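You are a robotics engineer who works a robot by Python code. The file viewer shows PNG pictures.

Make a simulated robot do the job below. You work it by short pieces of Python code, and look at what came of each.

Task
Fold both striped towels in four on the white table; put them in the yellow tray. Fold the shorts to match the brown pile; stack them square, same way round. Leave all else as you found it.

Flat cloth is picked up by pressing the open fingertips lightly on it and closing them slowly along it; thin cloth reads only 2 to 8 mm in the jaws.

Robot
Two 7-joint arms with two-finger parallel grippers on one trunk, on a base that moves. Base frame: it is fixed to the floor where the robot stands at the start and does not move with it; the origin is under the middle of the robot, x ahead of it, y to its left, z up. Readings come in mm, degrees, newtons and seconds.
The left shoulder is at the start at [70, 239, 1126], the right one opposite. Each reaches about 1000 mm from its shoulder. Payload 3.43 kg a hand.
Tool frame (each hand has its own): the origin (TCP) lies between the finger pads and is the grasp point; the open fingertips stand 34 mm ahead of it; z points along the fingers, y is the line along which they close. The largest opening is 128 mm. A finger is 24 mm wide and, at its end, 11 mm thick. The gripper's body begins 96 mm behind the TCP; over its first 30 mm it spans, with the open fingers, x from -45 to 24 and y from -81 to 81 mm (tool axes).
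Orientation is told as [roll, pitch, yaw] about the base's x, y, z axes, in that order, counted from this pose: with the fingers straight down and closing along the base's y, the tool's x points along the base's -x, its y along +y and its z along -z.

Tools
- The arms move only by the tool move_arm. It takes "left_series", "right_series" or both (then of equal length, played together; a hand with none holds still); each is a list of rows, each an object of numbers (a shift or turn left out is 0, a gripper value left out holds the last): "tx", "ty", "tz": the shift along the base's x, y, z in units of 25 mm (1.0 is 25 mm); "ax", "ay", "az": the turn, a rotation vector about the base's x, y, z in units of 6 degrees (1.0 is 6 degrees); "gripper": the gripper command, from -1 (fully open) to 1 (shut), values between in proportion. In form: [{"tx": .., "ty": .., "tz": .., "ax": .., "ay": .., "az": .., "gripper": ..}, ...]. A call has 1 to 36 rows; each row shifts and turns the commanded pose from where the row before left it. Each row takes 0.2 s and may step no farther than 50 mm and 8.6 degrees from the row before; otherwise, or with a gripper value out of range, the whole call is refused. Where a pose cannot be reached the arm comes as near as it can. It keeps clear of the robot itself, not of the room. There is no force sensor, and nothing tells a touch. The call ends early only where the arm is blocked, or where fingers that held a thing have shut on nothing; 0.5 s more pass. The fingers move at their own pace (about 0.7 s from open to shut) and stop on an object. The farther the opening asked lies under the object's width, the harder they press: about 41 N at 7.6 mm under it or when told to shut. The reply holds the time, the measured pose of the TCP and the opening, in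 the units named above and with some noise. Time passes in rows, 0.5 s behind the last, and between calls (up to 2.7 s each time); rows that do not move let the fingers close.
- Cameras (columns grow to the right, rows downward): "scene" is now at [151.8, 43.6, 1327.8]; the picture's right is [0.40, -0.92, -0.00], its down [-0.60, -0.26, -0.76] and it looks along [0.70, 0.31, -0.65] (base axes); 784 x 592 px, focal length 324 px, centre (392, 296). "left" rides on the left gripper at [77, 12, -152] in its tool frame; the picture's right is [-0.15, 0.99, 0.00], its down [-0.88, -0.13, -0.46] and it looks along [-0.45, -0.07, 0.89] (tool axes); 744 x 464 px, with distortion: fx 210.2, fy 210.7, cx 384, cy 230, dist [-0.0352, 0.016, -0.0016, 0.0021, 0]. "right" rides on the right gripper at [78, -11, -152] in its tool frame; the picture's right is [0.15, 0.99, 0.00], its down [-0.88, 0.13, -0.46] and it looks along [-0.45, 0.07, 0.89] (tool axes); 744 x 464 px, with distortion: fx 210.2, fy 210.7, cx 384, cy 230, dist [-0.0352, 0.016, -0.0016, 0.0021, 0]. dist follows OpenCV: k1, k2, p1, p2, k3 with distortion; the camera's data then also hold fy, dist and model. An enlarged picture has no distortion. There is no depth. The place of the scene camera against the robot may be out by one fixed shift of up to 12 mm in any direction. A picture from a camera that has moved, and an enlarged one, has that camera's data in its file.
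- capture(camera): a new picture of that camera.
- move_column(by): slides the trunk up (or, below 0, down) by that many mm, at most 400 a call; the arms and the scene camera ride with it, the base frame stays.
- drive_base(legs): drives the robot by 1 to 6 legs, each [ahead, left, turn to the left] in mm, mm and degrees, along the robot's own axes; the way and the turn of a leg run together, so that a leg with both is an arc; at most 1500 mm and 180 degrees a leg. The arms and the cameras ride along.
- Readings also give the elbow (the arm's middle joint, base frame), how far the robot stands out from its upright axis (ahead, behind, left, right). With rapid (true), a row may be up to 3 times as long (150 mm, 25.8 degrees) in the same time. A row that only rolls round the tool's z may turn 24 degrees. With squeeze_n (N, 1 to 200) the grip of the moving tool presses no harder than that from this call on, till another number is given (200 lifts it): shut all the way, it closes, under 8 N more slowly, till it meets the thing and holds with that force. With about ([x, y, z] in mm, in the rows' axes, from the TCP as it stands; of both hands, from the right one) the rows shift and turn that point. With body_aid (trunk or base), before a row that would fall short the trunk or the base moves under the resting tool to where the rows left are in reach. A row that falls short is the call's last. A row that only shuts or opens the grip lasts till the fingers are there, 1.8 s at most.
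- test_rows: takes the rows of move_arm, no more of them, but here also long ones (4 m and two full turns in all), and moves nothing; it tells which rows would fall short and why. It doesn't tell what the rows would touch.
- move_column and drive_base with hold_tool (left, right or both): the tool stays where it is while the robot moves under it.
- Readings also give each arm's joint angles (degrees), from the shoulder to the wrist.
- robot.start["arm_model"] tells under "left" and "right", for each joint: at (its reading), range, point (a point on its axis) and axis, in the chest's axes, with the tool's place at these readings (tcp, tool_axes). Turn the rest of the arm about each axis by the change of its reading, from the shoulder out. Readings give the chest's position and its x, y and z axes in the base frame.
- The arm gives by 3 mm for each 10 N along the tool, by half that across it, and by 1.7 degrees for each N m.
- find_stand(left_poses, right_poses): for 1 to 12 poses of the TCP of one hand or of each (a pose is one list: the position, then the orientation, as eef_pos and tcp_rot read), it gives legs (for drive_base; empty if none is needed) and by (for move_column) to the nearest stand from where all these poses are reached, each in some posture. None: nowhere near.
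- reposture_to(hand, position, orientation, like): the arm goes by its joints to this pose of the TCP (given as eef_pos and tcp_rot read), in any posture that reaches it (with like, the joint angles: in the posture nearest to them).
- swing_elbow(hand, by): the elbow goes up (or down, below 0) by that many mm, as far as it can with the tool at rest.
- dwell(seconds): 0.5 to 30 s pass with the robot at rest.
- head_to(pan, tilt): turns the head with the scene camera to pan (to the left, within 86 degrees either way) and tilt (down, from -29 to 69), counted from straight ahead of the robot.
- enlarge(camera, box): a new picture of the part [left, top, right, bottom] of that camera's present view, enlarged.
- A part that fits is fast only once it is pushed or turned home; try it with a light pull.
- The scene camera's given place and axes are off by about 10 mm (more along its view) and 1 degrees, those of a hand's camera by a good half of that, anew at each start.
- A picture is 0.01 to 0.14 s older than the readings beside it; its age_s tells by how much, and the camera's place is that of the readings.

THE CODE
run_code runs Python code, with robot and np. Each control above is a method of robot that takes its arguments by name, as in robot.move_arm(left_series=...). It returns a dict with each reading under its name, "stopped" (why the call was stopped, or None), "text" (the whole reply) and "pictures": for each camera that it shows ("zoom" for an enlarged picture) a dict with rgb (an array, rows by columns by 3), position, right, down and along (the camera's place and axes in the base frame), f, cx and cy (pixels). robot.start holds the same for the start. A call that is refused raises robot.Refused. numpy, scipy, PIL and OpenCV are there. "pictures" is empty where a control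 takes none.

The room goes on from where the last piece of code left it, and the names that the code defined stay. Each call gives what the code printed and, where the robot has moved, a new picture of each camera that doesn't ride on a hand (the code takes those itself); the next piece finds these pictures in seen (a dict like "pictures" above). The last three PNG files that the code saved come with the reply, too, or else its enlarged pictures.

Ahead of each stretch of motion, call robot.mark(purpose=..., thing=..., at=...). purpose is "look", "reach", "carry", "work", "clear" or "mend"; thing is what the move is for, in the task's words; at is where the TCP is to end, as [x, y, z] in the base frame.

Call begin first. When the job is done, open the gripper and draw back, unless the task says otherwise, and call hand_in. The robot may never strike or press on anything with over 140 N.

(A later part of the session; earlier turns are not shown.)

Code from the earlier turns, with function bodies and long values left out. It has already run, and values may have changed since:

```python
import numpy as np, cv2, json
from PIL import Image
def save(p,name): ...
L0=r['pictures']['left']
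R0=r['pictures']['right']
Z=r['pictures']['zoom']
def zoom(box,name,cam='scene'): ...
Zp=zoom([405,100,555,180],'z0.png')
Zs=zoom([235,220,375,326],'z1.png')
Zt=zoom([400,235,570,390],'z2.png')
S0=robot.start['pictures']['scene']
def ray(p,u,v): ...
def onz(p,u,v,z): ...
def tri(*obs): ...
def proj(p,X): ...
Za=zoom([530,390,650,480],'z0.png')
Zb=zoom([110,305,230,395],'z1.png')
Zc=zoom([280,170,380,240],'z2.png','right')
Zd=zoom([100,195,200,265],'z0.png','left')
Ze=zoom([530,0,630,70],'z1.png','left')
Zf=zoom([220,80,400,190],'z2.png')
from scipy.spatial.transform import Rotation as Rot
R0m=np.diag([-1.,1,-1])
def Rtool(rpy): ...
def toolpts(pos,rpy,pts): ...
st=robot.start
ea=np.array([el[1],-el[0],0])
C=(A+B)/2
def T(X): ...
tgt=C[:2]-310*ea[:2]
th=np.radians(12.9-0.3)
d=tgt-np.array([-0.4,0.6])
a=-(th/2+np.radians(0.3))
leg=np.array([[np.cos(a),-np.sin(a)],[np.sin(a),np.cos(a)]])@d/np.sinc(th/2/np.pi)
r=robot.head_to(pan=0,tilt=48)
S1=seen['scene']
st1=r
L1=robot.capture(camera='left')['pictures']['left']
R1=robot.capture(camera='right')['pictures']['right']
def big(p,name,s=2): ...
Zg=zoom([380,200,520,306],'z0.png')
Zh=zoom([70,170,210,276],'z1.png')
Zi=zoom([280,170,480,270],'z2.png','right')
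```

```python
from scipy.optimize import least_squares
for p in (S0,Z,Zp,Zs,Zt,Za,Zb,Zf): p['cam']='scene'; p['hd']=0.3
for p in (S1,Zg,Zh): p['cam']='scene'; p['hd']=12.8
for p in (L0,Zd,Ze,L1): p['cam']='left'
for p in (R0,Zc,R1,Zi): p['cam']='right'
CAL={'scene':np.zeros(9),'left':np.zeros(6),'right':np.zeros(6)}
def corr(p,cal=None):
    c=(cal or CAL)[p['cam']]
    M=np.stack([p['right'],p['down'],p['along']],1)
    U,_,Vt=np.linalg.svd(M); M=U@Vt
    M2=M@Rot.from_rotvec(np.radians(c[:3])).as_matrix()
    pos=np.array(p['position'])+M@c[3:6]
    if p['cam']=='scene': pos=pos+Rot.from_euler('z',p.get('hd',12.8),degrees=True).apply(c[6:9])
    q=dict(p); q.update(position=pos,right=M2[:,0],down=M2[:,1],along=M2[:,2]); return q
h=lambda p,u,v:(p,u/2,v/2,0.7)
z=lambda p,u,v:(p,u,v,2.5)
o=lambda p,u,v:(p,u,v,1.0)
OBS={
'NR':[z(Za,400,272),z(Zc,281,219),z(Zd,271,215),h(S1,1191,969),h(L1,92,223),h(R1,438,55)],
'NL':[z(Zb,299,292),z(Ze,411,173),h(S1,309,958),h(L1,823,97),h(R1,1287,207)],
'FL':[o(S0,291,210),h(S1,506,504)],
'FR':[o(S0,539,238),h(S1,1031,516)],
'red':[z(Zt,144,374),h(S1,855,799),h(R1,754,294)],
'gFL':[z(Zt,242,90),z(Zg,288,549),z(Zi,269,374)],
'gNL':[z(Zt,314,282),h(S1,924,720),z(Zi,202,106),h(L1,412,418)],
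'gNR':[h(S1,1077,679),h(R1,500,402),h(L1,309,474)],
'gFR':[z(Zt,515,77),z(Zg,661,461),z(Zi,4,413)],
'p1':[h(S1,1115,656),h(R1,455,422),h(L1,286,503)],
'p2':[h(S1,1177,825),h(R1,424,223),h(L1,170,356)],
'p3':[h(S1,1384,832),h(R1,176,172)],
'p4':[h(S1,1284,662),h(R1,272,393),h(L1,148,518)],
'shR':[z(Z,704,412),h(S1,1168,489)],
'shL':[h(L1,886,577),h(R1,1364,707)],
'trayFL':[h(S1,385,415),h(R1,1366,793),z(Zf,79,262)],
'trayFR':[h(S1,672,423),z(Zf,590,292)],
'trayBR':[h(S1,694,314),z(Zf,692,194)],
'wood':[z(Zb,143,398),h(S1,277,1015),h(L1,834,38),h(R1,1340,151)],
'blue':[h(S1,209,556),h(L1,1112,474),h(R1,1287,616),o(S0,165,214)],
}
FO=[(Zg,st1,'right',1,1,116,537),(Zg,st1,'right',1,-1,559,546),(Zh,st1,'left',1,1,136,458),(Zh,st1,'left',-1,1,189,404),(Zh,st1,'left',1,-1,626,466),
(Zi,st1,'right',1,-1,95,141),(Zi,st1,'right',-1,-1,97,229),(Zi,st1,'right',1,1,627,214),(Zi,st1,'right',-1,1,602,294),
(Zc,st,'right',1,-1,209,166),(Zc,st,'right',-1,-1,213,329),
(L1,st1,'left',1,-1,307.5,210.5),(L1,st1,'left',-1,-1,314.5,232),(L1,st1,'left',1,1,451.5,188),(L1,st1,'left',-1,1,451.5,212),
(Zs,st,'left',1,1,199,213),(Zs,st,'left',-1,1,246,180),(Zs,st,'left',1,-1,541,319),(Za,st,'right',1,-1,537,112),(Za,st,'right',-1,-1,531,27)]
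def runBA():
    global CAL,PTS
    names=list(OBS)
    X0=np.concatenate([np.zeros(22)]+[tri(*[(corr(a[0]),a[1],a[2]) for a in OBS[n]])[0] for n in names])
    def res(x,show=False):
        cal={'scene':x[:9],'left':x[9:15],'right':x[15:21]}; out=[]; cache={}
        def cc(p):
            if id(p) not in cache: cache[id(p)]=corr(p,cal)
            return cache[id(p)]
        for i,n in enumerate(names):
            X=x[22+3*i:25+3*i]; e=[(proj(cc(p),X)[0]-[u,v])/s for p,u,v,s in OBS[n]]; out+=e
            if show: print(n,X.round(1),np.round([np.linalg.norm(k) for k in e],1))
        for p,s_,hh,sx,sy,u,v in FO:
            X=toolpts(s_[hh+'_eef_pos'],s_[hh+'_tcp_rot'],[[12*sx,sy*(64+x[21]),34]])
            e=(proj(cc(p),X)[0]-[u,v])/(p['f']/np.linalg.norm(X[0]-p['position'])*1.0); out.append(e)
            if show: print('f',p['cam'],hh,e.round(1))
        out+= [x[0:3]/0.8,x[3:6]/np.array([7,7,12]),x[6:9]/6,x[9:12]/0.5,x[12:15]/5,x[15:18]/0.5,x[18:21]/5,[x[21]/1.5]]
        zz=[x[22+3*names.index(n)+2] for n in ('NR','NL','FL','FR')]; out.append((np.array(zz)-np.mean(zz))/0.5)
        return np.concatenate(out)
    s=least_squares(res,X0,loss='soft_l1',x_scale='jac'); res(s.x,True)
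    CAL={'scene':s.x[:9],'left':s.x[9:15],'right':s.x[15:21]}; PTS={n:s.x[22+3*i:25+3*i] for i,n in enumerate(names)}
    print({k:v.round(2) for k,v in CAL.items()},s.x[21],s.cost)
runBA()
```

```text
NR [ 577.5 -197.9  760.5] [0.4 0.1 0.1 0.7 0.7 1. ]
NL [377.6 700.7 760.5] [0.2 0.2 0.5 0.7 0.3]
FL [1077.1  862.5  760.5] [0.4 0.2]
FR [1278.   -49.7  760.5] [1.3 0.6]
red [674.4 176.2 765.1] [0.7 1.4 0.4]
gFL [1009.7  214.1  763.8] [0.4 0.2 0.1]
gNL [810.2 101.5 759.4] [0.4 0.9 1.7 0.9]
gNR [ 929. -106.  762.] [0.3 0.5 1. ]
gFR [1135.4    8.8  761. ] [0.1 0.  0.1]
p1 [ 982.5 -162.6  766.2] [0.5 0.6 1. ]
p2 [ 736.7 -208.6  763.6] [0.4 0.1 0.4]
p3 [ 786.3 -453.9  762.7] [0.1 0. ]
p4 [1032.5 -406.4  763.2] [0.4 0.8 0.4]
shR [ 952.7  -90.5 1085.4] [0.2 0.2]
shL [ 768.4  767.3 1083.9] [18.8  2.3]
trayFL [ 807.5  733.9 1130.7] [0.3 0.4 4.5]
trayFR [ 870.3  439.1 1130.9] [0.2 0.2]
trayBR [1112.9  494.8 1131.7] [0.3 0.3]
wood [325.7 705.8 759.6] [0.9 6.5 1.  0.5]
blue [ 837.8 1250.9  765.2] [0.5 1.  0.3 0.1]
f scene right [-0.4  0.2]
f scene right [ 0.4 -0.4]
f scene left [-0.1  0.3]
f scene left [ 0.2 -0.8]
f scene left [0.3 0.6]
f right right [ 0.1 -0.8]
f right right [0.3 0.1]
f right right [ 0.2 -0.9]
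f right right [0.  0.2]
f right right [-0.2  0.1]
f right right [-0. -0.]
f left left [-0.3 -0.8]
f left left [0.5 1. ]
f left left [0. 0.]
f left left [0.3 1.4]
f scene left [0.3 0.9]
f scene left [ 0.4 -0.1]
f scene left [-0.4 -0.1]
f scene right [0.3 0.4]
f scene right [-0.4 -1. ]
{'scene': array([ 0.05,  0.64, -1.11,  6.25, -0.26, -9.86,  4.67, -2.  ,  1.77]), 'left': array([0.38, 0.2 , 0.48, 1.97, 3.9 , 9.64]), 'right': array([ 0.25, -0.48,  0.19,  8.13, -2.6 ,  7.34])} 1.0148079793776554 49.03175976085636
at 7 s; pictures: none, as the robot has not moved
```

```python
ZT=760.5
Ctab=(PTS['NR']+PTS['NL'])/2; Ctab[2]=ZT
el=PTS['NL']-PTS['NR']; el[2]=0; el/=np.linalg.norm(el); ea=np.array([el[1],-el[0],0]); YAW=np.degrees(np.arctan2(ea[1],ea[0]))
RT=np.stack([ea,el,[0,0,1]],1)
def W(p): return Ctab+np.array(p,float)@RT.T
def T(X): return (np.array(X,float)-Ctab)@RT
print(YAW,Ctab)
for n in PTS: print(n,T(PTS[n]).round())
print('robot',T([171.7,171.3,0]))
HD=12.8
def cap(cam):
    p=robot.capture(camera=cam)['pictures'][cam]; p['cam']=cam; p['hd']=HD; return corr(p)
def zm(box,cam='scene',name=None):
    p=robot.enlarge(camera=cam,box=[int(b) for b in box])['pictures']['zoom']; p['cam']=cam; p['hd']=HD
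    if name: save(p,name)
    return corr(p)
def top(p,name,a=(-30,720),l=(-480,480),z=2,s=1.4,step=50,marks=(),gain=1.0):
    w=int((l[1]-l[0])*s);hh=int((a[1]-a[0])*s)
    LL,AA=np.meshgrid(l[1]-(np.arange(w)+.5)/s,a[1]-(np.arange(hh)+.5)/s)
    X=W(np.stack([AA.ravel(),LL.ravel(),np.full(AA.size,z)],1))-p['position']
    d=X@p['along']; x=X@p['right']/d; y=X@p['down']/d
    if p.get('dist') is not None:
        k1,k2,p1,p2,k3=p['dist']; r2=x*x+y*y; g=1+k1*r2+k2*r2*r2
        x,y=x*g+2*p1*x*y+p2*(r2+2*x*x),y*g+p1*(r2+2*y*y)+2*p2*x*y
    u=x*p['f']+p['cx']-.5; v=y*p.get('fy',p['f'])+p['cy']-.5; u[d<=0]=-9
    im=cv2.remap(p['rgb'],u.reshape(hh,w).astype('f4'),v.reshape(hh,w).astype('f4'),cv2.INTER_CUBIC)
    raw=im.copy()
    if gain!=1: im=(255*(im/255.)**(1/gain)).astype('u1')
    ov=im.copy()
    for A_ in range(int(np.ceil(a[0]/step)*step),int(a[1])+1,step):
        y_=int((a[1]-A_)*s); cv2.line(ov,(0,y_),(w,y_),(0,200,255),1); cv2.putText(im,str(A_),(2,y_-2),0,.45,(255,255,0),1);cv2.putText(ov,str(A_),(2,y_-2),0,.45,(255,255,0),1)
    for L_ in range(int(np.ceil(l[0]/step)*step),int(l[1])+1,step):
        x_=int((l[1]-L_)*s); cv2.line(ov,(x_,0),(x_,hh),(0,200,255),1); cv2.putText(im,str(L_),(x_+2,12),0,.45,(255,255,0),1);cv2.putText(ov,str(L_),(x_+2,12),0,.45,(255,255,0),1)
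    im=cv2.addWeighted(im,.7,ov,.3,0)
    for m in marks: cv2.circle(im,(int((l[1]-m[1])*s),int((a[1]-m[0])*s)),4,(255,0,255),1)
    if name: Image.fromarray(im).save(name)
    return raw
def boxfor(p,a,l,z=(0,40)):
    uv=proj(p,W([[x,y,zz] for x in a for y in l for zz in z])); H,Wd=p['rgb'].shape[:2]
    return [max(0,uv[:,0].min()),max(0,uv[:,1].min()),min(Wd,uv[:,0].max()),min(H,uv[:,1].max())]
def pt(p,u,v,z=2): return T(onz(p,u,v,ZT+z)).round(1)
def triT(*o): X,e=tri(*o); return T(X).round(1),e
S=cap('scene'); top(S,'top.png',gain=1.3)
Zr=zm([415,350,560,450],name='z0.png'); 
Zr2=zm([245,70,395,200],'right',name='z1.png')
```

```text
12.546350939407345 [477.53961968 251.40400222 760.5       ]
NR [  -0. -460.   -0.]
NL [  0. 460.  -0.]
FL [718. 466.  -0.]
FR [ 716. -468.    0.]
red [ 176. -116.    5.]
gFL [ 511. -152.    3.]
gNL [ 292. -219.   -1.]
gNR [ 363. -447.    2.]
gFR [ 589. -380.    0.]
p1 [ 403. -514.    6.]
p2 [ 153. -505.    3.]
p3 [ 148. -756.    2.]
p4 [ 399. -763.    3.]
shR [ 390. -437.  325.]
shL [396. 440. 323.]
trayFL [427. 399. 370.]
trayFR [424.  98. 370.]
trayBR [673. 100. 371.]
wood [-49. 477.  -1.]
blue [569. 897.   5.]
robot [-315.93729077  -11.75382634 -760.5       ]
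at 7 s; pictures: top.png, z0.png, z1.png
```

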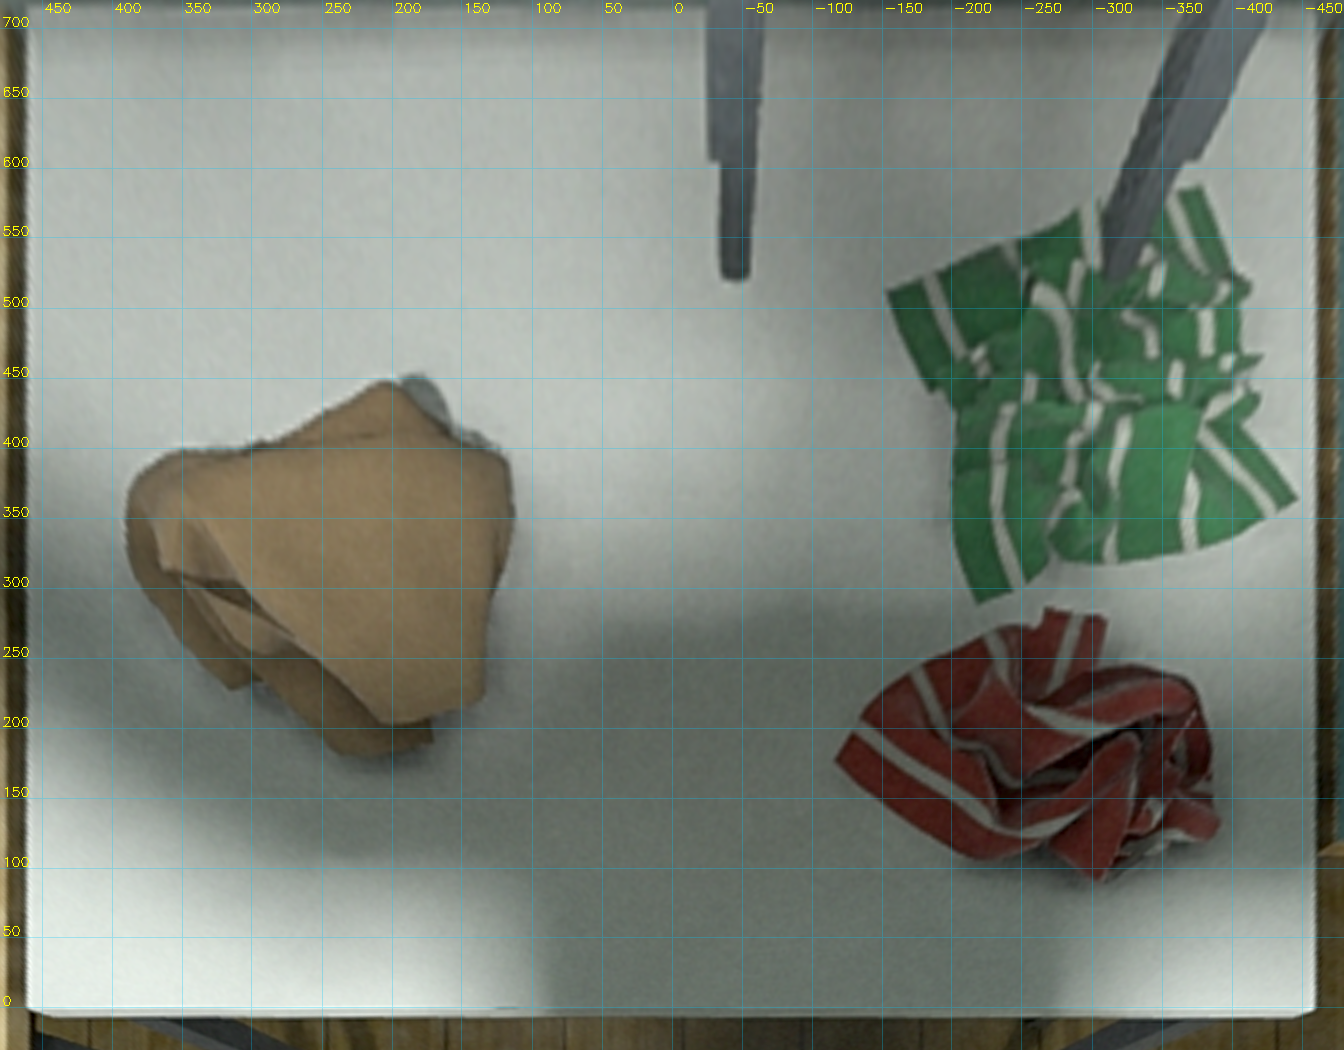

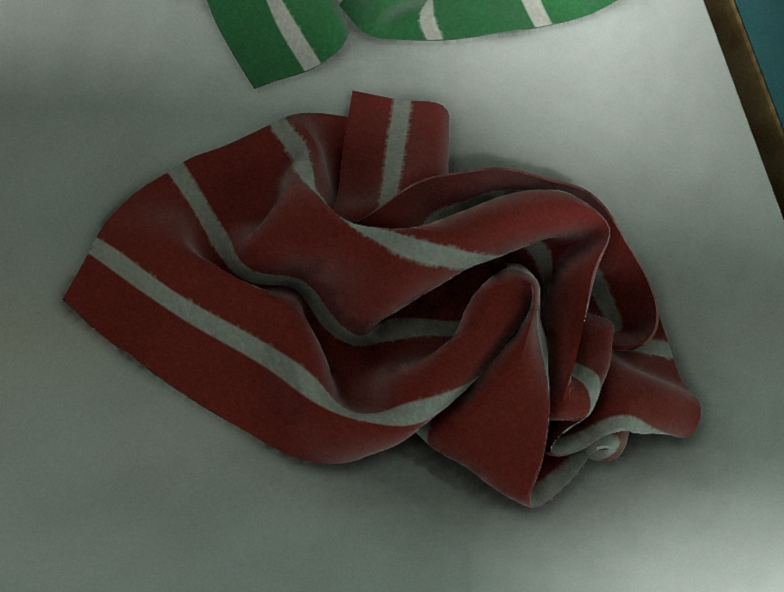

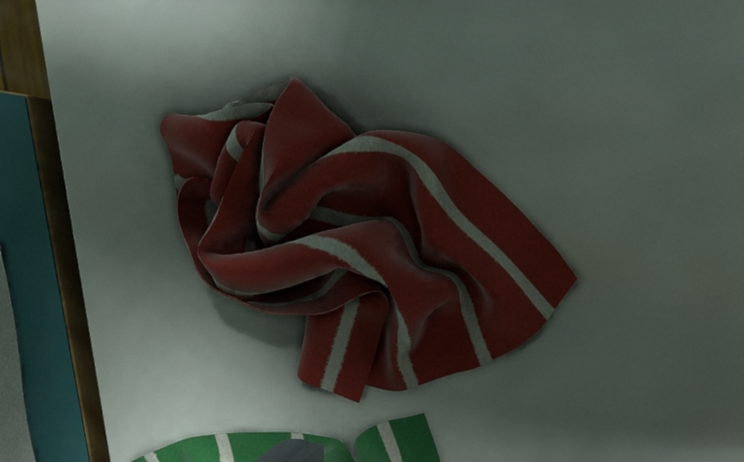

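```python
Zs1=zm([230,295,360,405],name='z0.png'); 
Zs2=zm([285,135,415,250],'left',name='z1.png')
Zs3=zm([440,155,570,265],'right',name='z2.png')
```

```text
at 7 s; pictures: z0.png, z1.png, z2.png
```

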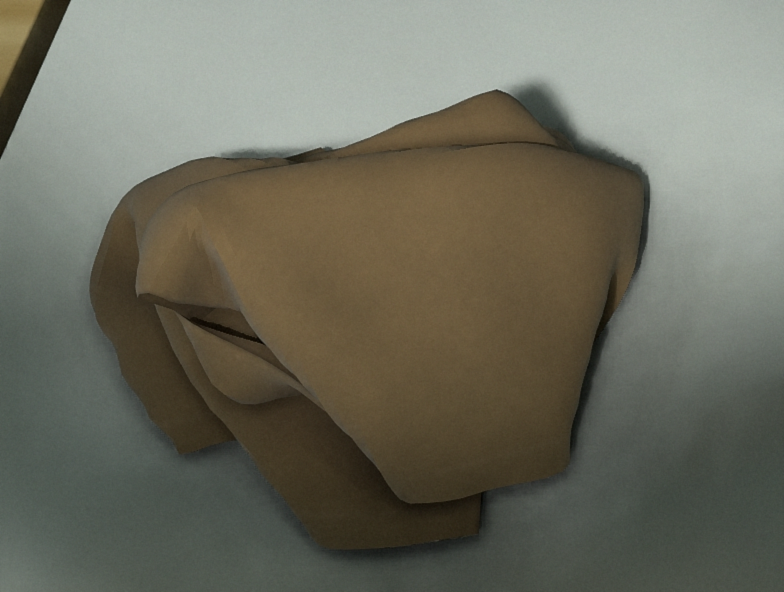

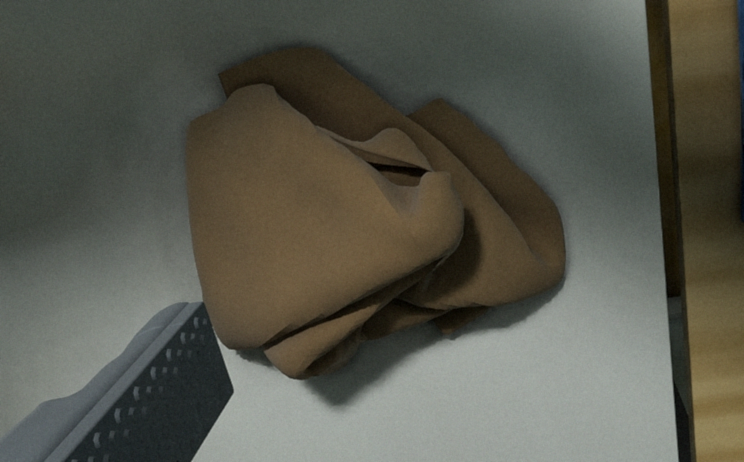

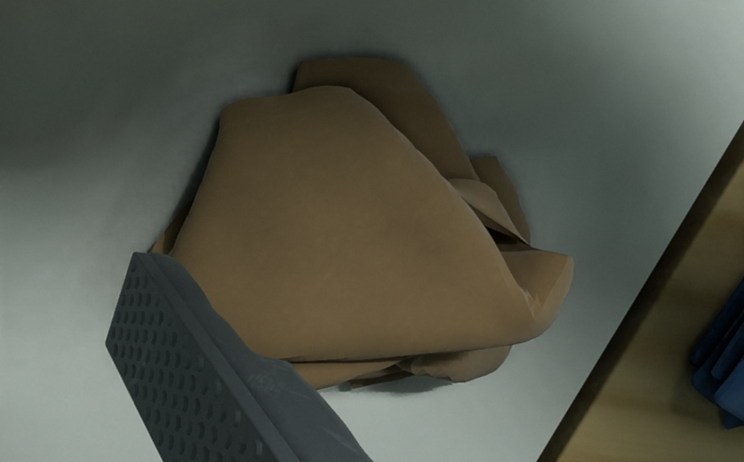

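```python
from scipy.interpolate import PchipInterpolator
def Rof(yaw,pit,side):
    return RT@Rot.from_rotvec(np.radians([side,-pit,0])).as_matrix()@Rot.from_euler('z',yaw,degrees=True).as_matrix()@R0m
def pose_of(q):
    R=Rof(*q[3:6]); return W(q[:3])-34*R[:,2],R
def q_from(rd,h,yaw_near=0):
    R=Rtool(rd[h+'_tcp_rot']); tip=T(np.array(rd[h+'_eef_pos'])+34*R[:,2])
    Rt=RT.T@R; zt=Rt[:,2]; ax=np.cross([0,0,-1],zt); n=np.linalg.norm(ax); rv=ax/n*np.arctan2(n,-zt[2]) if n>1e-9 else np.zeros(3)
    Rz=Rot.from_rotvec(-rv).as_matrix()@Rt@R0m; yaw=np.degrees(np.arctan2(Rz[1,0],Rz[0,0])); yaw+=360*np.round((yaw_near-yaw)/360)
    return np.array([*tip,yaw,-np.degrees(rv[1]),np.degrees(rv[0]),rd[h+'_width']])
Q={h:q_from(st1,h) for h in ('left','right')}
for h in Q: Q[h][6]=128
LAST=st1
KEYS=['a','l','z','yaw','pit','side','w']
def traj(h,keys,q0=None):
    q=(Q[h] if q0 is None else q0).copy(); ts=[0]; qs=[q.copy()]
    for t,d in keys:
        q=q.copy()
        for k,v in d.items():
            if k=='p': q[:3]=v
            elif k=='d': q[:3]+=v
            else: q[KEYS.index(k)]=v
        ts.append(t); qs.append(q)
    ts=np.array(ts,float); qs=np.array(qs); n=int(ts[-1]); tt=np.arange(n+1)
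    if len(ts)==2: out=qs[0]+np.outer(ease(tt/n,n),qs[1]-qs[0])
    else: out=PchipInterpolator(ts,qs)(tt)
    out[:,6]=np.interp(tt,ts,qs[:,6])
    return out
def ease(s,n):
    if n<4: return s
    v=np.minimum(1,np.minimum(np.arange(n)+.7,n-np.arange(n)-.3)/2.0); return np.r_[0,np.cumsum(v)]/v.sum()
def rows_of(tr):
    rows=[]; p0,R0_=pose_of(tr[0]); mx=[0,0]
    for q in tr[1:]:
        p,R=pose_of(q); d=p-p0; rv=np.degrees(Rot.from_matrix(R@R0_.T).as_rotvec()); p0,R0_=p,R
        mx=[max(mx[0],np.linalg.norm(d)),max(mx[1],np.linalg.norm(rv))]
        w=q[6]; w=0 if w<12 else w
        rows.append(dict(tx=d[0]/25,ty=d[1]/25,tz=d[2]/25,ax=rv[0]/6,ay=rv[1]/6,az=rv[2]/6,gripper=float(np.clip(1-w/64,-1,1))))
    return [{k:float(v) for k,v in r_.items()} for r_ in rows],mx
def body(q,h):
    p,R=pose_of(q); w=q[6]/2; s=1 if h=='left' else -1
    P=[[x,sy*(w+y),34] for x in(-12,12) for sy in(-1,1) for y in (0,11)]+[[x,sy*(w+18),zz] for x in(-14,14) for sy in(-1,1) for zz in (0,-50,-96)]
    P+=[[x,y,zz] for x in(-45,24) for y in(-85,0,85) for zz in(-96,-126,-165)]
    P+=[[77+x,12*s+y,-162+zz] for x in(-15,35) for y in(-25,25) for zz in(-30,20)]
    P+=[[60*np.cos(t),60*np.sin(t),zz] for t in np.arange(8)*np.pi/4 for zz in(-190,-236,-280)]
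    return T(p+np.array(P,float)@R.T)
def boxd(P,lo,hi): return np.linalg.norm(np.maximum(0,np.maximum(np.array(lo)-P,P-np.array(hi))),axis=1).min()
def plan(left=None,right=None):
    tr={h:(k if isinstance(k,np.ndarray) else traj(h,k)) for h,k in (('left',left),('right',right)) if k is not None}
    n=max(len(t) for t in tr.values())
    tr={h:np.vstack([t]+[t[-1:]]*(n-len(t))) for h,t in tr.items()}; ser={}; ok=True
    for h,t in tr.items():
        ser[h+'_series'],mx=rows_of(t)
        B=[body(q,h) for q in t]
        sh=min(boxd(b,[388,-440,295],[690,445,326]) for b in B); zmin=min(b[:,2].min() for b in B)
        print(h,'rows',n-1,'max step %.0f mm %.1f deg; shelf gap %.0f; lowest %.1f'%(mx[0],mx[1],sh,zmin))
        if mx[0]>50 or mx[1]>8.6 or sh<8: ok=False
    full={h:tr.get(h,np.tile(Q[h],(n,1))) for h in Q}
    from scipy.spatial.distance import cdist
    print('hand gap %.0f'%min(cdist(body(a,'left'),body(b,'right')).min() for a,b in zip(full['left'],full['right'])))
    return tr,ser,ok
def test(left=None,right=None):
    tr,ser,ok=plan(left,right); r=robot.test_rows(**ser); print(r['text'][:900]); return tr
def report(r,hs=('left','right')):
    for h in hs:
        m=q_from(r,h,Q[h][3]); print(h,'cmd',Q[h].round(1),'\n   err',(m-Q[h])[:6].round(1),'w',m[6],'j',r[h+'_joint angles'],'elbow',T(r[h+'_elbow']).round())
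def go(left=None,right=None,purpose=None,thing=None,force=False,**kw):
    global LAST
    tr,ser,ok=plan(left,right)
    if not ok and not force: raise Exception('plan not ok')
    if purpose:
        h0='right' if ('right' in tr and kw.pop('main','right')=='right') else 'left'
        robot.mark(purpose=purpose,thing=thing,at=[round(float(x),1) for x in pose_of(tr[h0][-1])[0]])
    kw.pop('main',None)
    n=len(next(iter(ser.values())))
    nc=int(np.ceil(n/36)); cuts=np.linspace(0,n,nc+1).round().astype(int)
    for i,j in zip(cuts[:-1],cuts[1:]):
        r=robot.move_arm(**{k:v[i:j] for k,v in ser.items()},**kw); LAST=r
        for h in tr: Q[h]=tr[h][j].copy()
        if r['stopped']: print('STOPPED',r['stopped']); print(r['text']); break
    print('t',r['t']); report(r,tuple(tr)); return r
def sync(*hs):
    for h in hs or Q:
        w=Q[h][6]; Q[h]=q_from(LAST,h,Q[h][3]); Q[h][6]=w
print(Q)
print(triT((Zr,63,299),(Zr2,578,278)),triT((Zr,353,91),(Zr2,360,402)),triT((Zr,446,104),(Zr2,299,381)),triT((Zr,340,114),(Zr2,368,385)),triT((Zr,96,239),(Zr2,551,318)),triT((Zr,177,166),(Zr2,486,366)),triT((Zr,279,121),(Zr2,411,388)))
tr=test(left=[(24,dict(p=[170,-130,70],yaw=150,pit=0,side=0,w=36))],right=[(36,dict(p=[230,-390,200],yaw=-235,pit=0,side=0,w=36))])
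```

```text
{'left': array([ 2.16767879e+02,  3.58497505e+02,  4.37000104e+02,  5.37363271e-02,
       -9.99062193e-02, -1.00093642e-01,  1.28000000e+02]), 'right': array([ 1.99527455e+02, -1.00343360e+02,  3.71300000e+02,  2.53649061e-01,
       -0.00000000e+00,  0.00000000e+00,  1.28000000e+02])}
(array([ 175.9, -114.8,    4. ]), [0.2, 0.2]) (array([ 286.6, -265.9,    2.3]), [0.5, 0.5]) (array([ 274.9, -307.5,   11.2]), [0.4, 0.4]) (array([ 272.2, -257.9,    4.8]), [0.9, 0.9]) (array([ 204.6, -131. ,    5.6]), [1.0, 1.0]) (array([ 247.2, -174.9,   -3.3]), [0.6, 0.6]) (array([ 271.5, -228.4,   -1.9]), [0.3, 0.3])
left rows 36 max step 27 mm 6.7 deg; shelf gap 114; lowest 70.0
right rows 36 max step 10 mm 6.8 deg; shelf gap 75; lowest 200.0
hand gap 26
every row is in reach
at 7 s; pictures: scene
```

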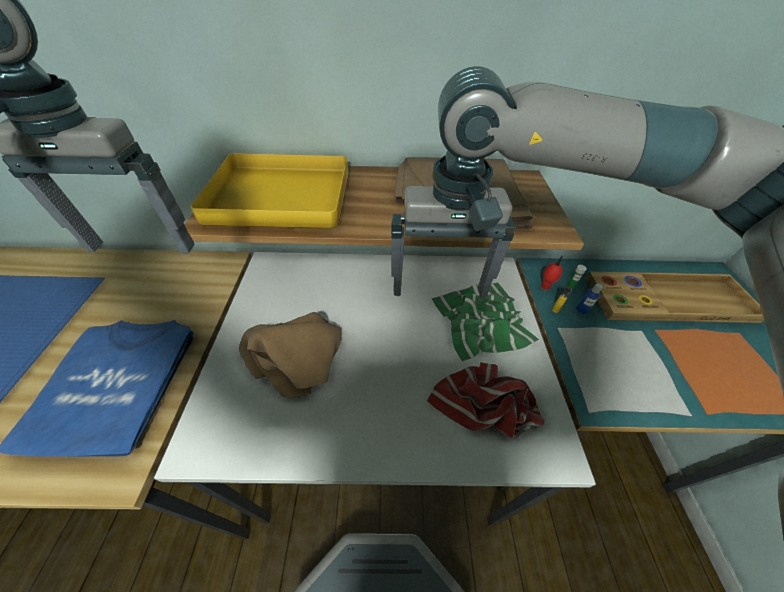

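```python
Lk=[(14,dict(p=[170,40,200],yaw=80,w=60)),(27,dict(p=[175,-143,25],yaw=145,pit=0,side=0,w=32))]
Rk=[(14,dict(p=[215,-330,260],yaw=-100,w=70)),(34,dict(p=[255,-370,110],yaw=-235,pit=0,side=0,w=32))]
tr,ser,ok=plan(Lk,Rk); print(robot.test_rows(**ser)['text'])
```

```text
left rows 34 max step 33 mm 6.1 deg; shelf gap 122; lowest 25.0
right rows 34 max step 24 mm 7.3 deg; shelf gap 27; lowest 110.0
hand gap 39
every row is in reach
at 7 s; pictures: scene
```

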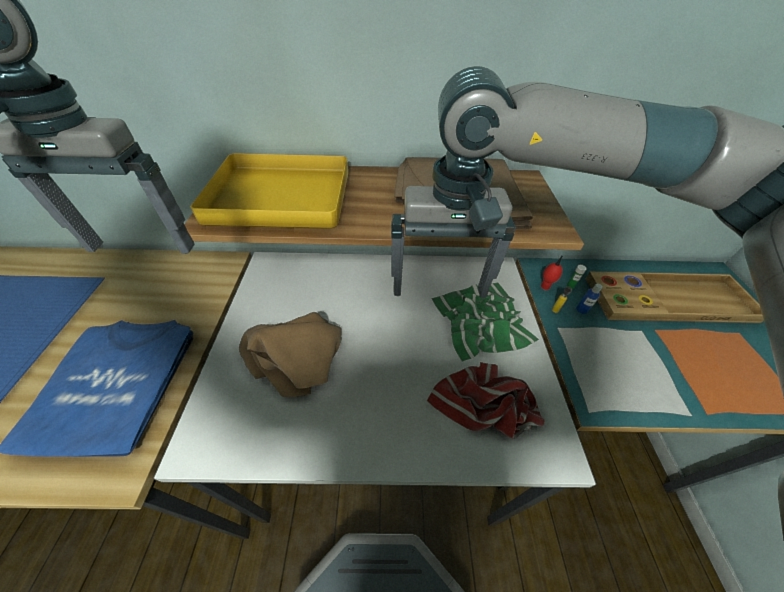

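```python
Rk=[(14,dict(p=[205,-340,260],yaw=-100,w=70)),(34,dict(p=[240,-385,110],yaw=-235,pit=0,side=0,w=32))]
r=go(Lk,Rk,'reach','red striped towel',main='left')
L=cap('left');R=cap('right');big(L,'l.png');big(R,'r.png')
```

```text
left rows 34 max step 33 mm 6.1 deg; shelf gap 122; lowest 25.0
right rows 34 max step 25 mm 7.3 deg; shelf gap 42; lowest 110.0
hand gap 52
t 15.2
left cmd [ 175. -143.   25.  145.   -0.    0.   32.] 
   err [-1.2 -1.6  1.4  0.3 -0.3  0.2] w 31.1 j [70.4, -3.5, -108.0, 82.9, -108.2, 72.0, 57.6] elbow [153. 175. 414.]
right cmd [ 240. -385.  110. -235.    0.    0.   32.] 
   err [-1.5 -1.8  0.6  0.3 -0.3  0.3] w 31.8 j [67.1, 58.9, -87.0, 103.2, -105.3, 76.6, 100.6] elbow [ -14. -598.  470.]
at 15 s; pictures: scene, l.png, r.png
```

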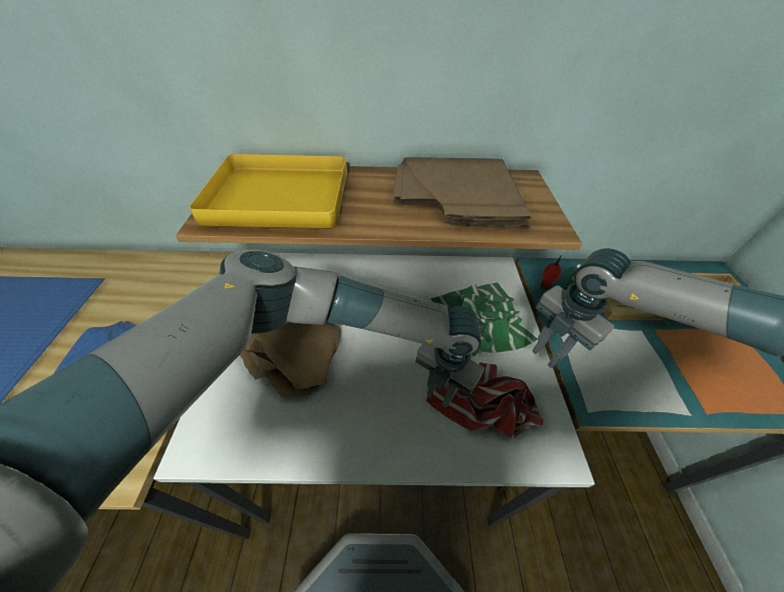

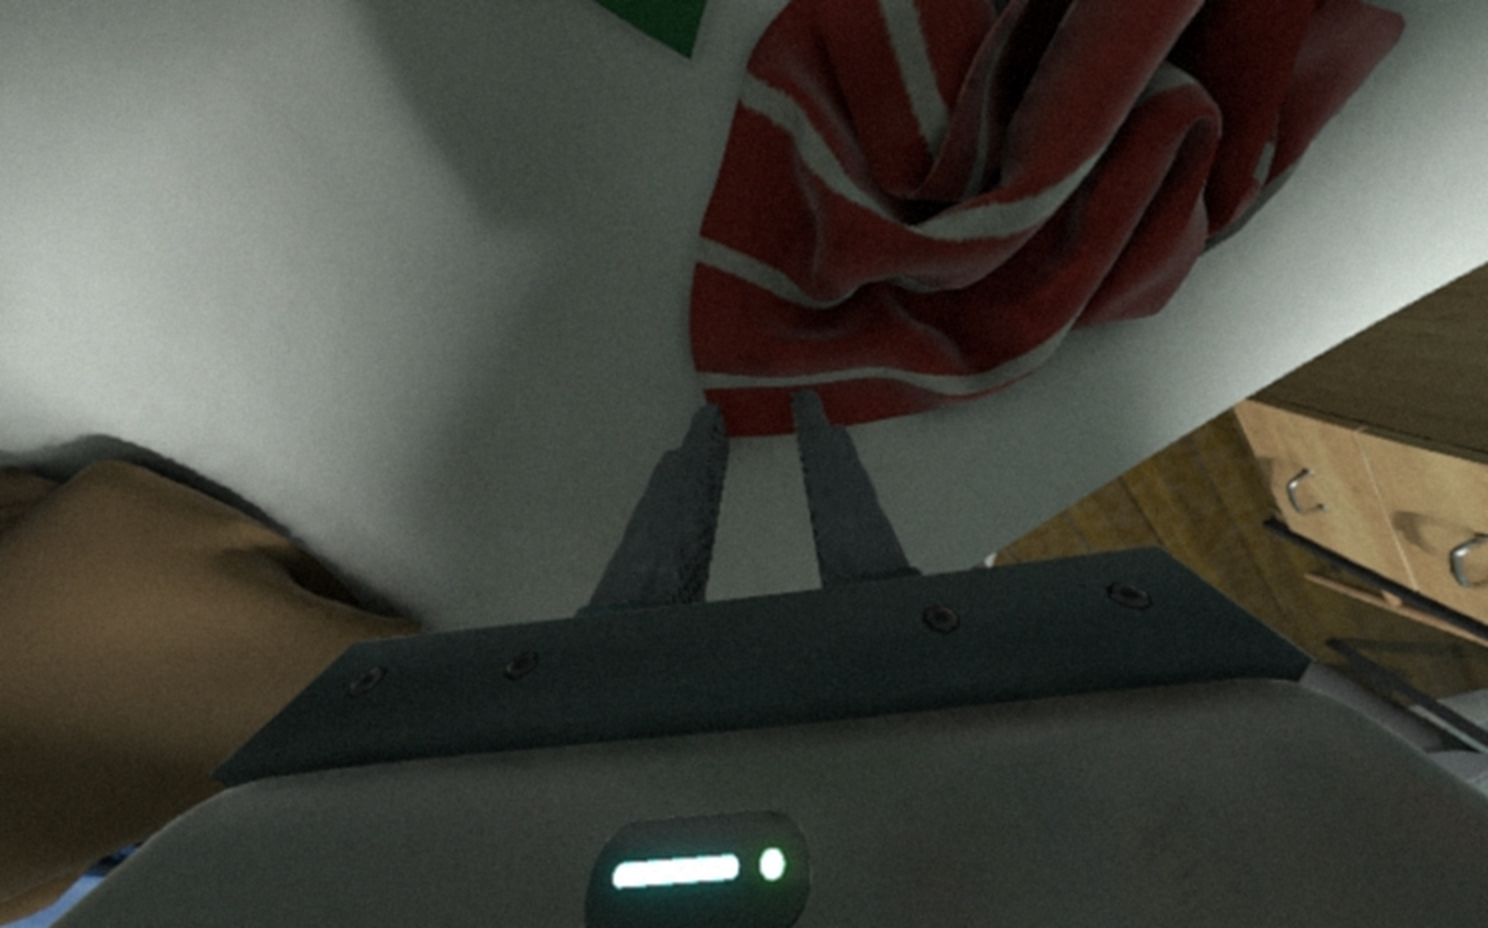

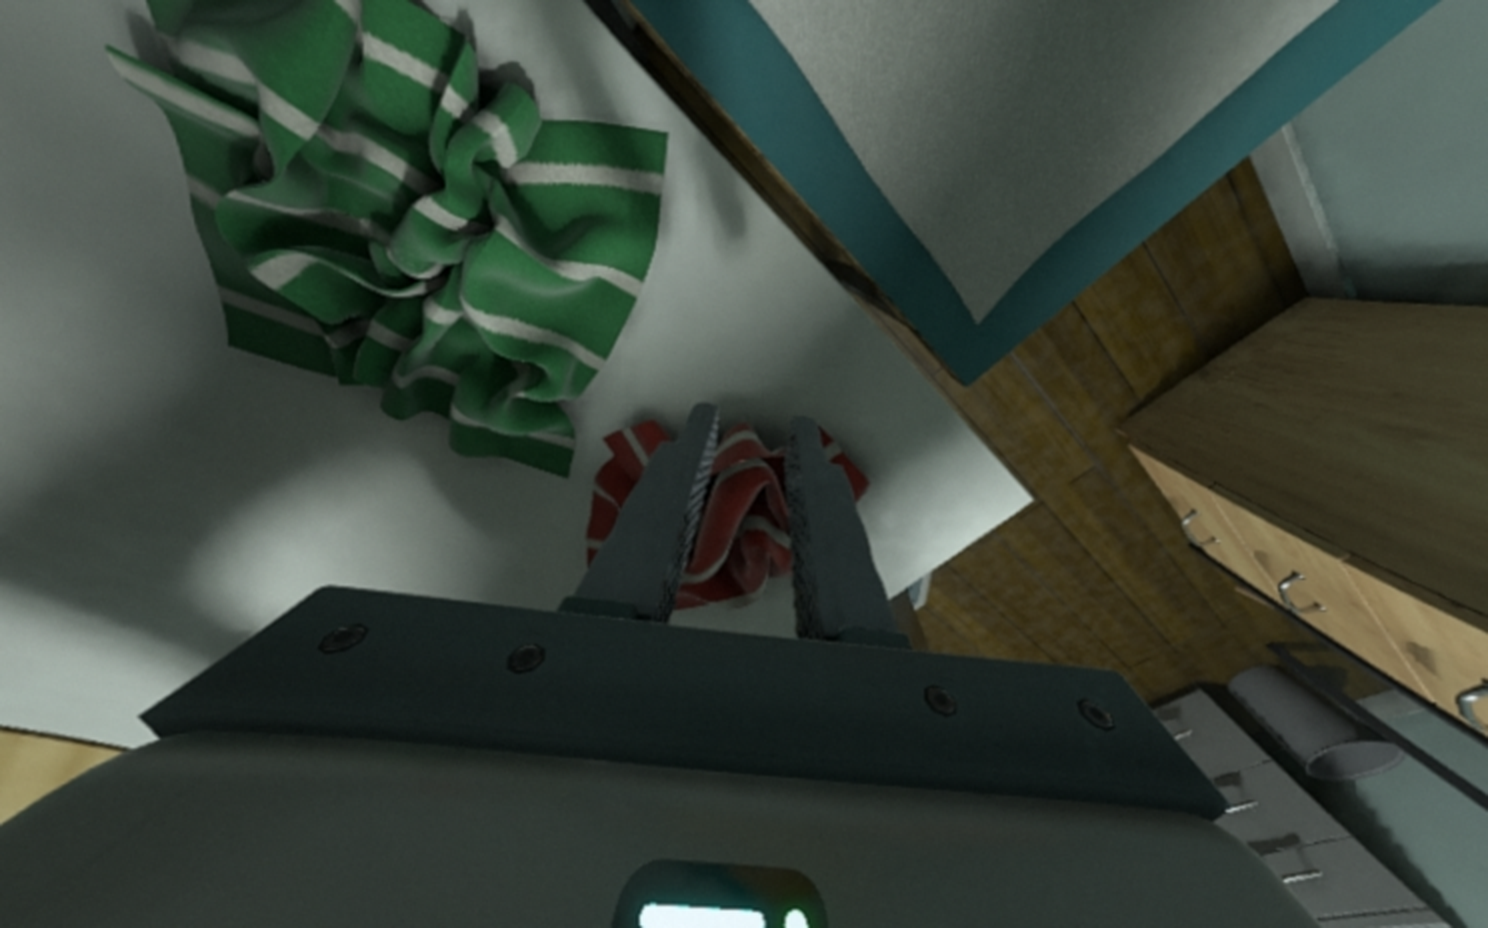

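```python
print(triT((L,346,29.5),(R,284.5,238.5)), triT((corr(S1),924/2,360),(L,346,29.5),(R,284.5,238.5),(corr(Zi),202,106)))
print('gNL',pt(L,346,29.5,1),pt(R,284.5,238.5,1),'gNR',pt(R,334,66,1),'gFL',pt(R,114.5,172.5,1),'NR',pt(R,517,249.5,0),'B',pt(R,301.5,219,2))
Zp2=zm([385,135,545,255],name='z0.png')
top(Zp2,'z1.png',a=(380,720),l=(-400,0),z=355,s=2.5,gain=1.4)
top(L,'z2.png',a=(80,320),l=(-330,-60),z=2,s=3.5,gain=1.8,marks=[(175,-143)])
```

```text
(array([ 290.3, -217.2,   -3.6]), [1.1, 1.1]) (array([ 290.4, -218. ,   -0.8]), [2.9, 2.2, 1.1, 1.4])
gNL [ 287.8 -217.     1. ] [ 291.3 -220.3    1. ] gNR [ 367.4 -450.1    1. ] gFL [ 517.3 -148.1    1. ] NR [   5.4 -462.7    0. ] B [ 290.1 -268.7    2. ]
at 15 s; pictures: z0.png, z1.png, z2.png
```

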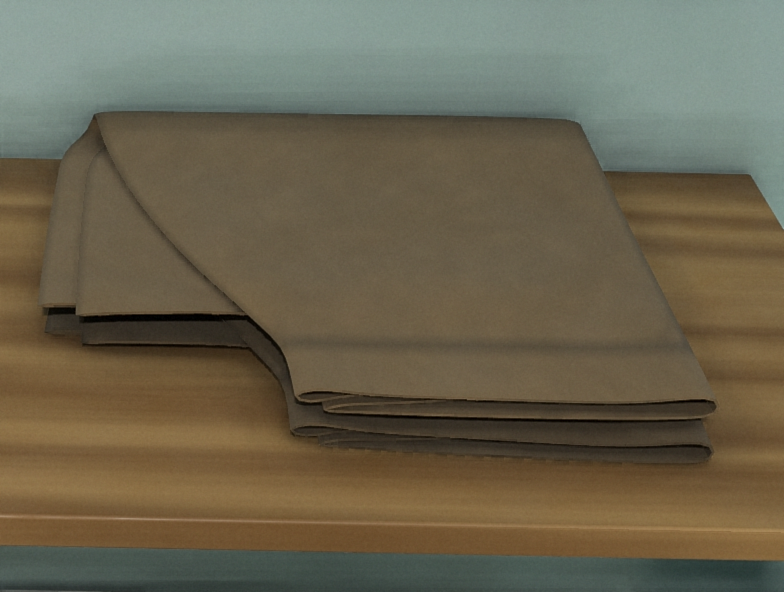

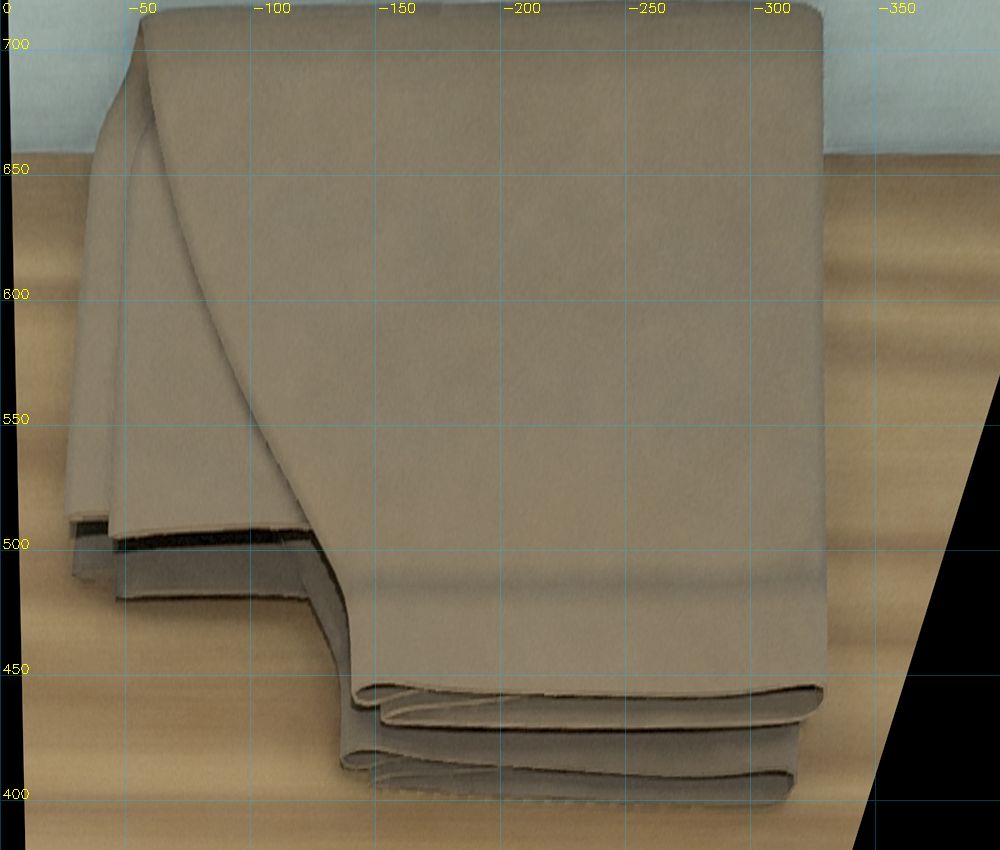

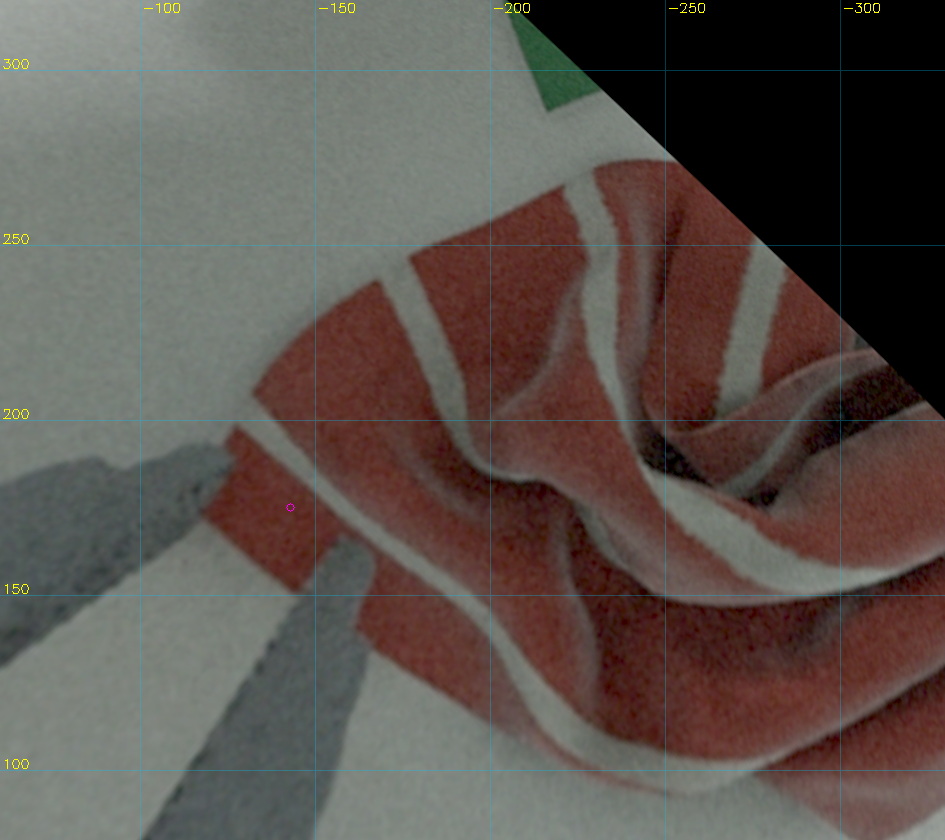

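```python
sync()
r=go(left=[(3,dict(p=[175,-143,5])),(5,dict(z=-1.5))],purpose='reach',thing='red striped towel corner')
L=cap('left');Zl=zm([310,160,450,250],'left','z0.png')
```

```text
left rows 5 max step 9 mm 0.0 deg; shelf gap 122; lowest -1.6
hand gap 72
t 16.5
left cmd [ 175.  -143.    -1.5  145.3   -0.3    0.2   32. ] 
   err [-0.4  0.4  2.8  0.   0.1 -0.1] w 31.1 j [68.3, -3.8, -109.1, 80.0, -109.5, 70.2, 56.1] elbow [146. 172. 398.]
at 17 s; pictures: scene, z0.png
```

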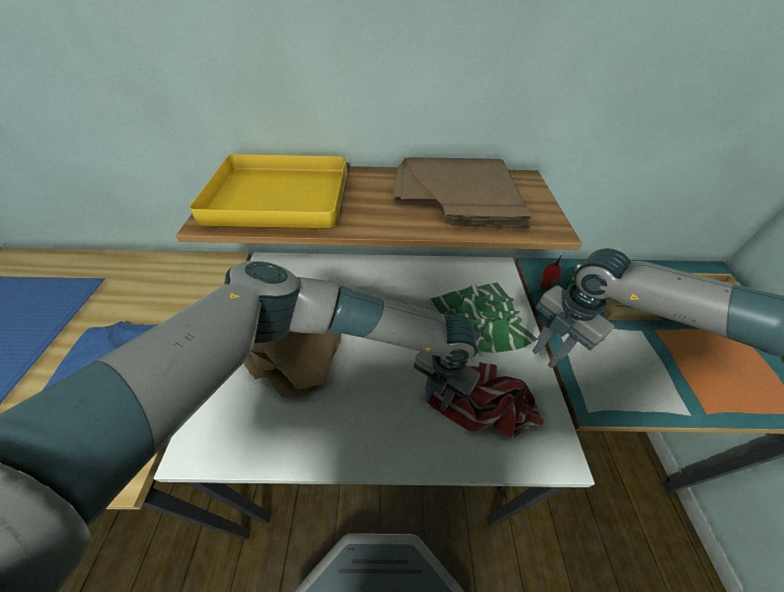

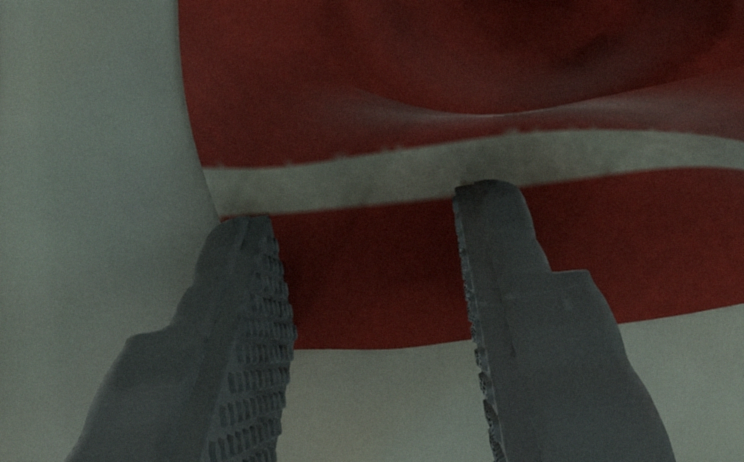

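```python
r=go(left=[(4,dict(w=14)),(5,dict(w=0)),(6,dict())],purpose='reach',thing='red striped towel corner')
Zl=zm([310,160,450,250],'left','z0.png')
```

```text
left rows 6 max step 0 mm 0.0 deg; shelf gap 133; lowest -1.6
hand gap 75
t 19.1
left cmd [ 175.  -143.    -1.5  145.3   -0.3    0.2    0. ] 
   err [-0.1 -0.4  2.7 -0.1  0.1 -0.3] w 2.4 j [68.2, -3.8, -109.0, 80.0, -109.6, 70.0, 56.0] elbow [146. 172. 398.]
at 19 s; pictures: scene, z0.png
```

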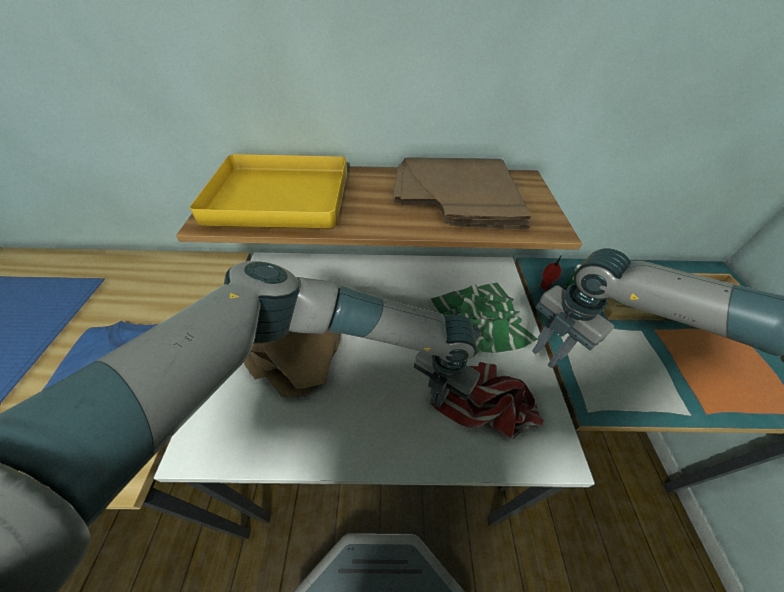

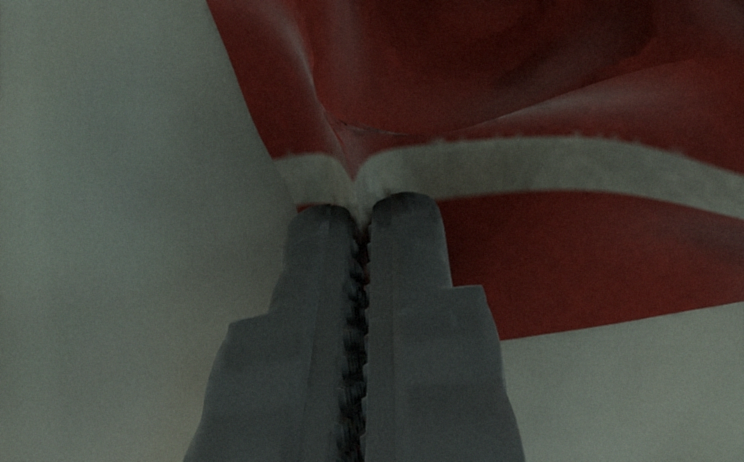

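```python
Lk=[(3,dict(p=[176,-141,12])),(9,dict(p=[182,-132,25],yaw=125,pit=8,side=-18))]
Rk=[(3,dict()),(9,dict(p=[272,-300,60],yaw=-262)),(13,dict(p=[277,-279,22],yaw=-270,pit=-2,side=0,w=32))]
r=go(Lk,Rk,'reach','red striped towel second corner')
R=cap('right'); Zr=zm([290,130,470,270],'right','z0.png'); top(R,'z1.png',a=(200,330),l=(-360,-200),z=3,s=6,step=10,gain=1.6,marks=[(277,-279)])
```

```text
left rows 13 max step 5 mm 7.6 deg; shelf gap 125; lowest -1.6
right rows 13 max step 24 mm 6.2 deg; shelf gap 40; lowest 21.1
hand gap 51
t 22.3
left cmd [ 182. -132.   25.  125.    8.  -18.    0.] 
   err [-0.6  0.6  0.2 -0.3  0.  -0. ] w 2.4 j [69.9, 8.8, -111.2, 98.6, -127.7, 54.2, 48.7] elbow [153. 267. 408.]
right cmd [ 277. -279.   22. -270.   -2.    0.   32.] 
   err [-0.6  0.   0.7 -0.2  0.1 -0.1] w 31.8 j [61.2, 41.5, -87.3, 90.0, -110.9, 75.0, 141.0] elbow [  57. -507.  402.]
at 22 s; pictures: scene, z0.png, z1.png
```

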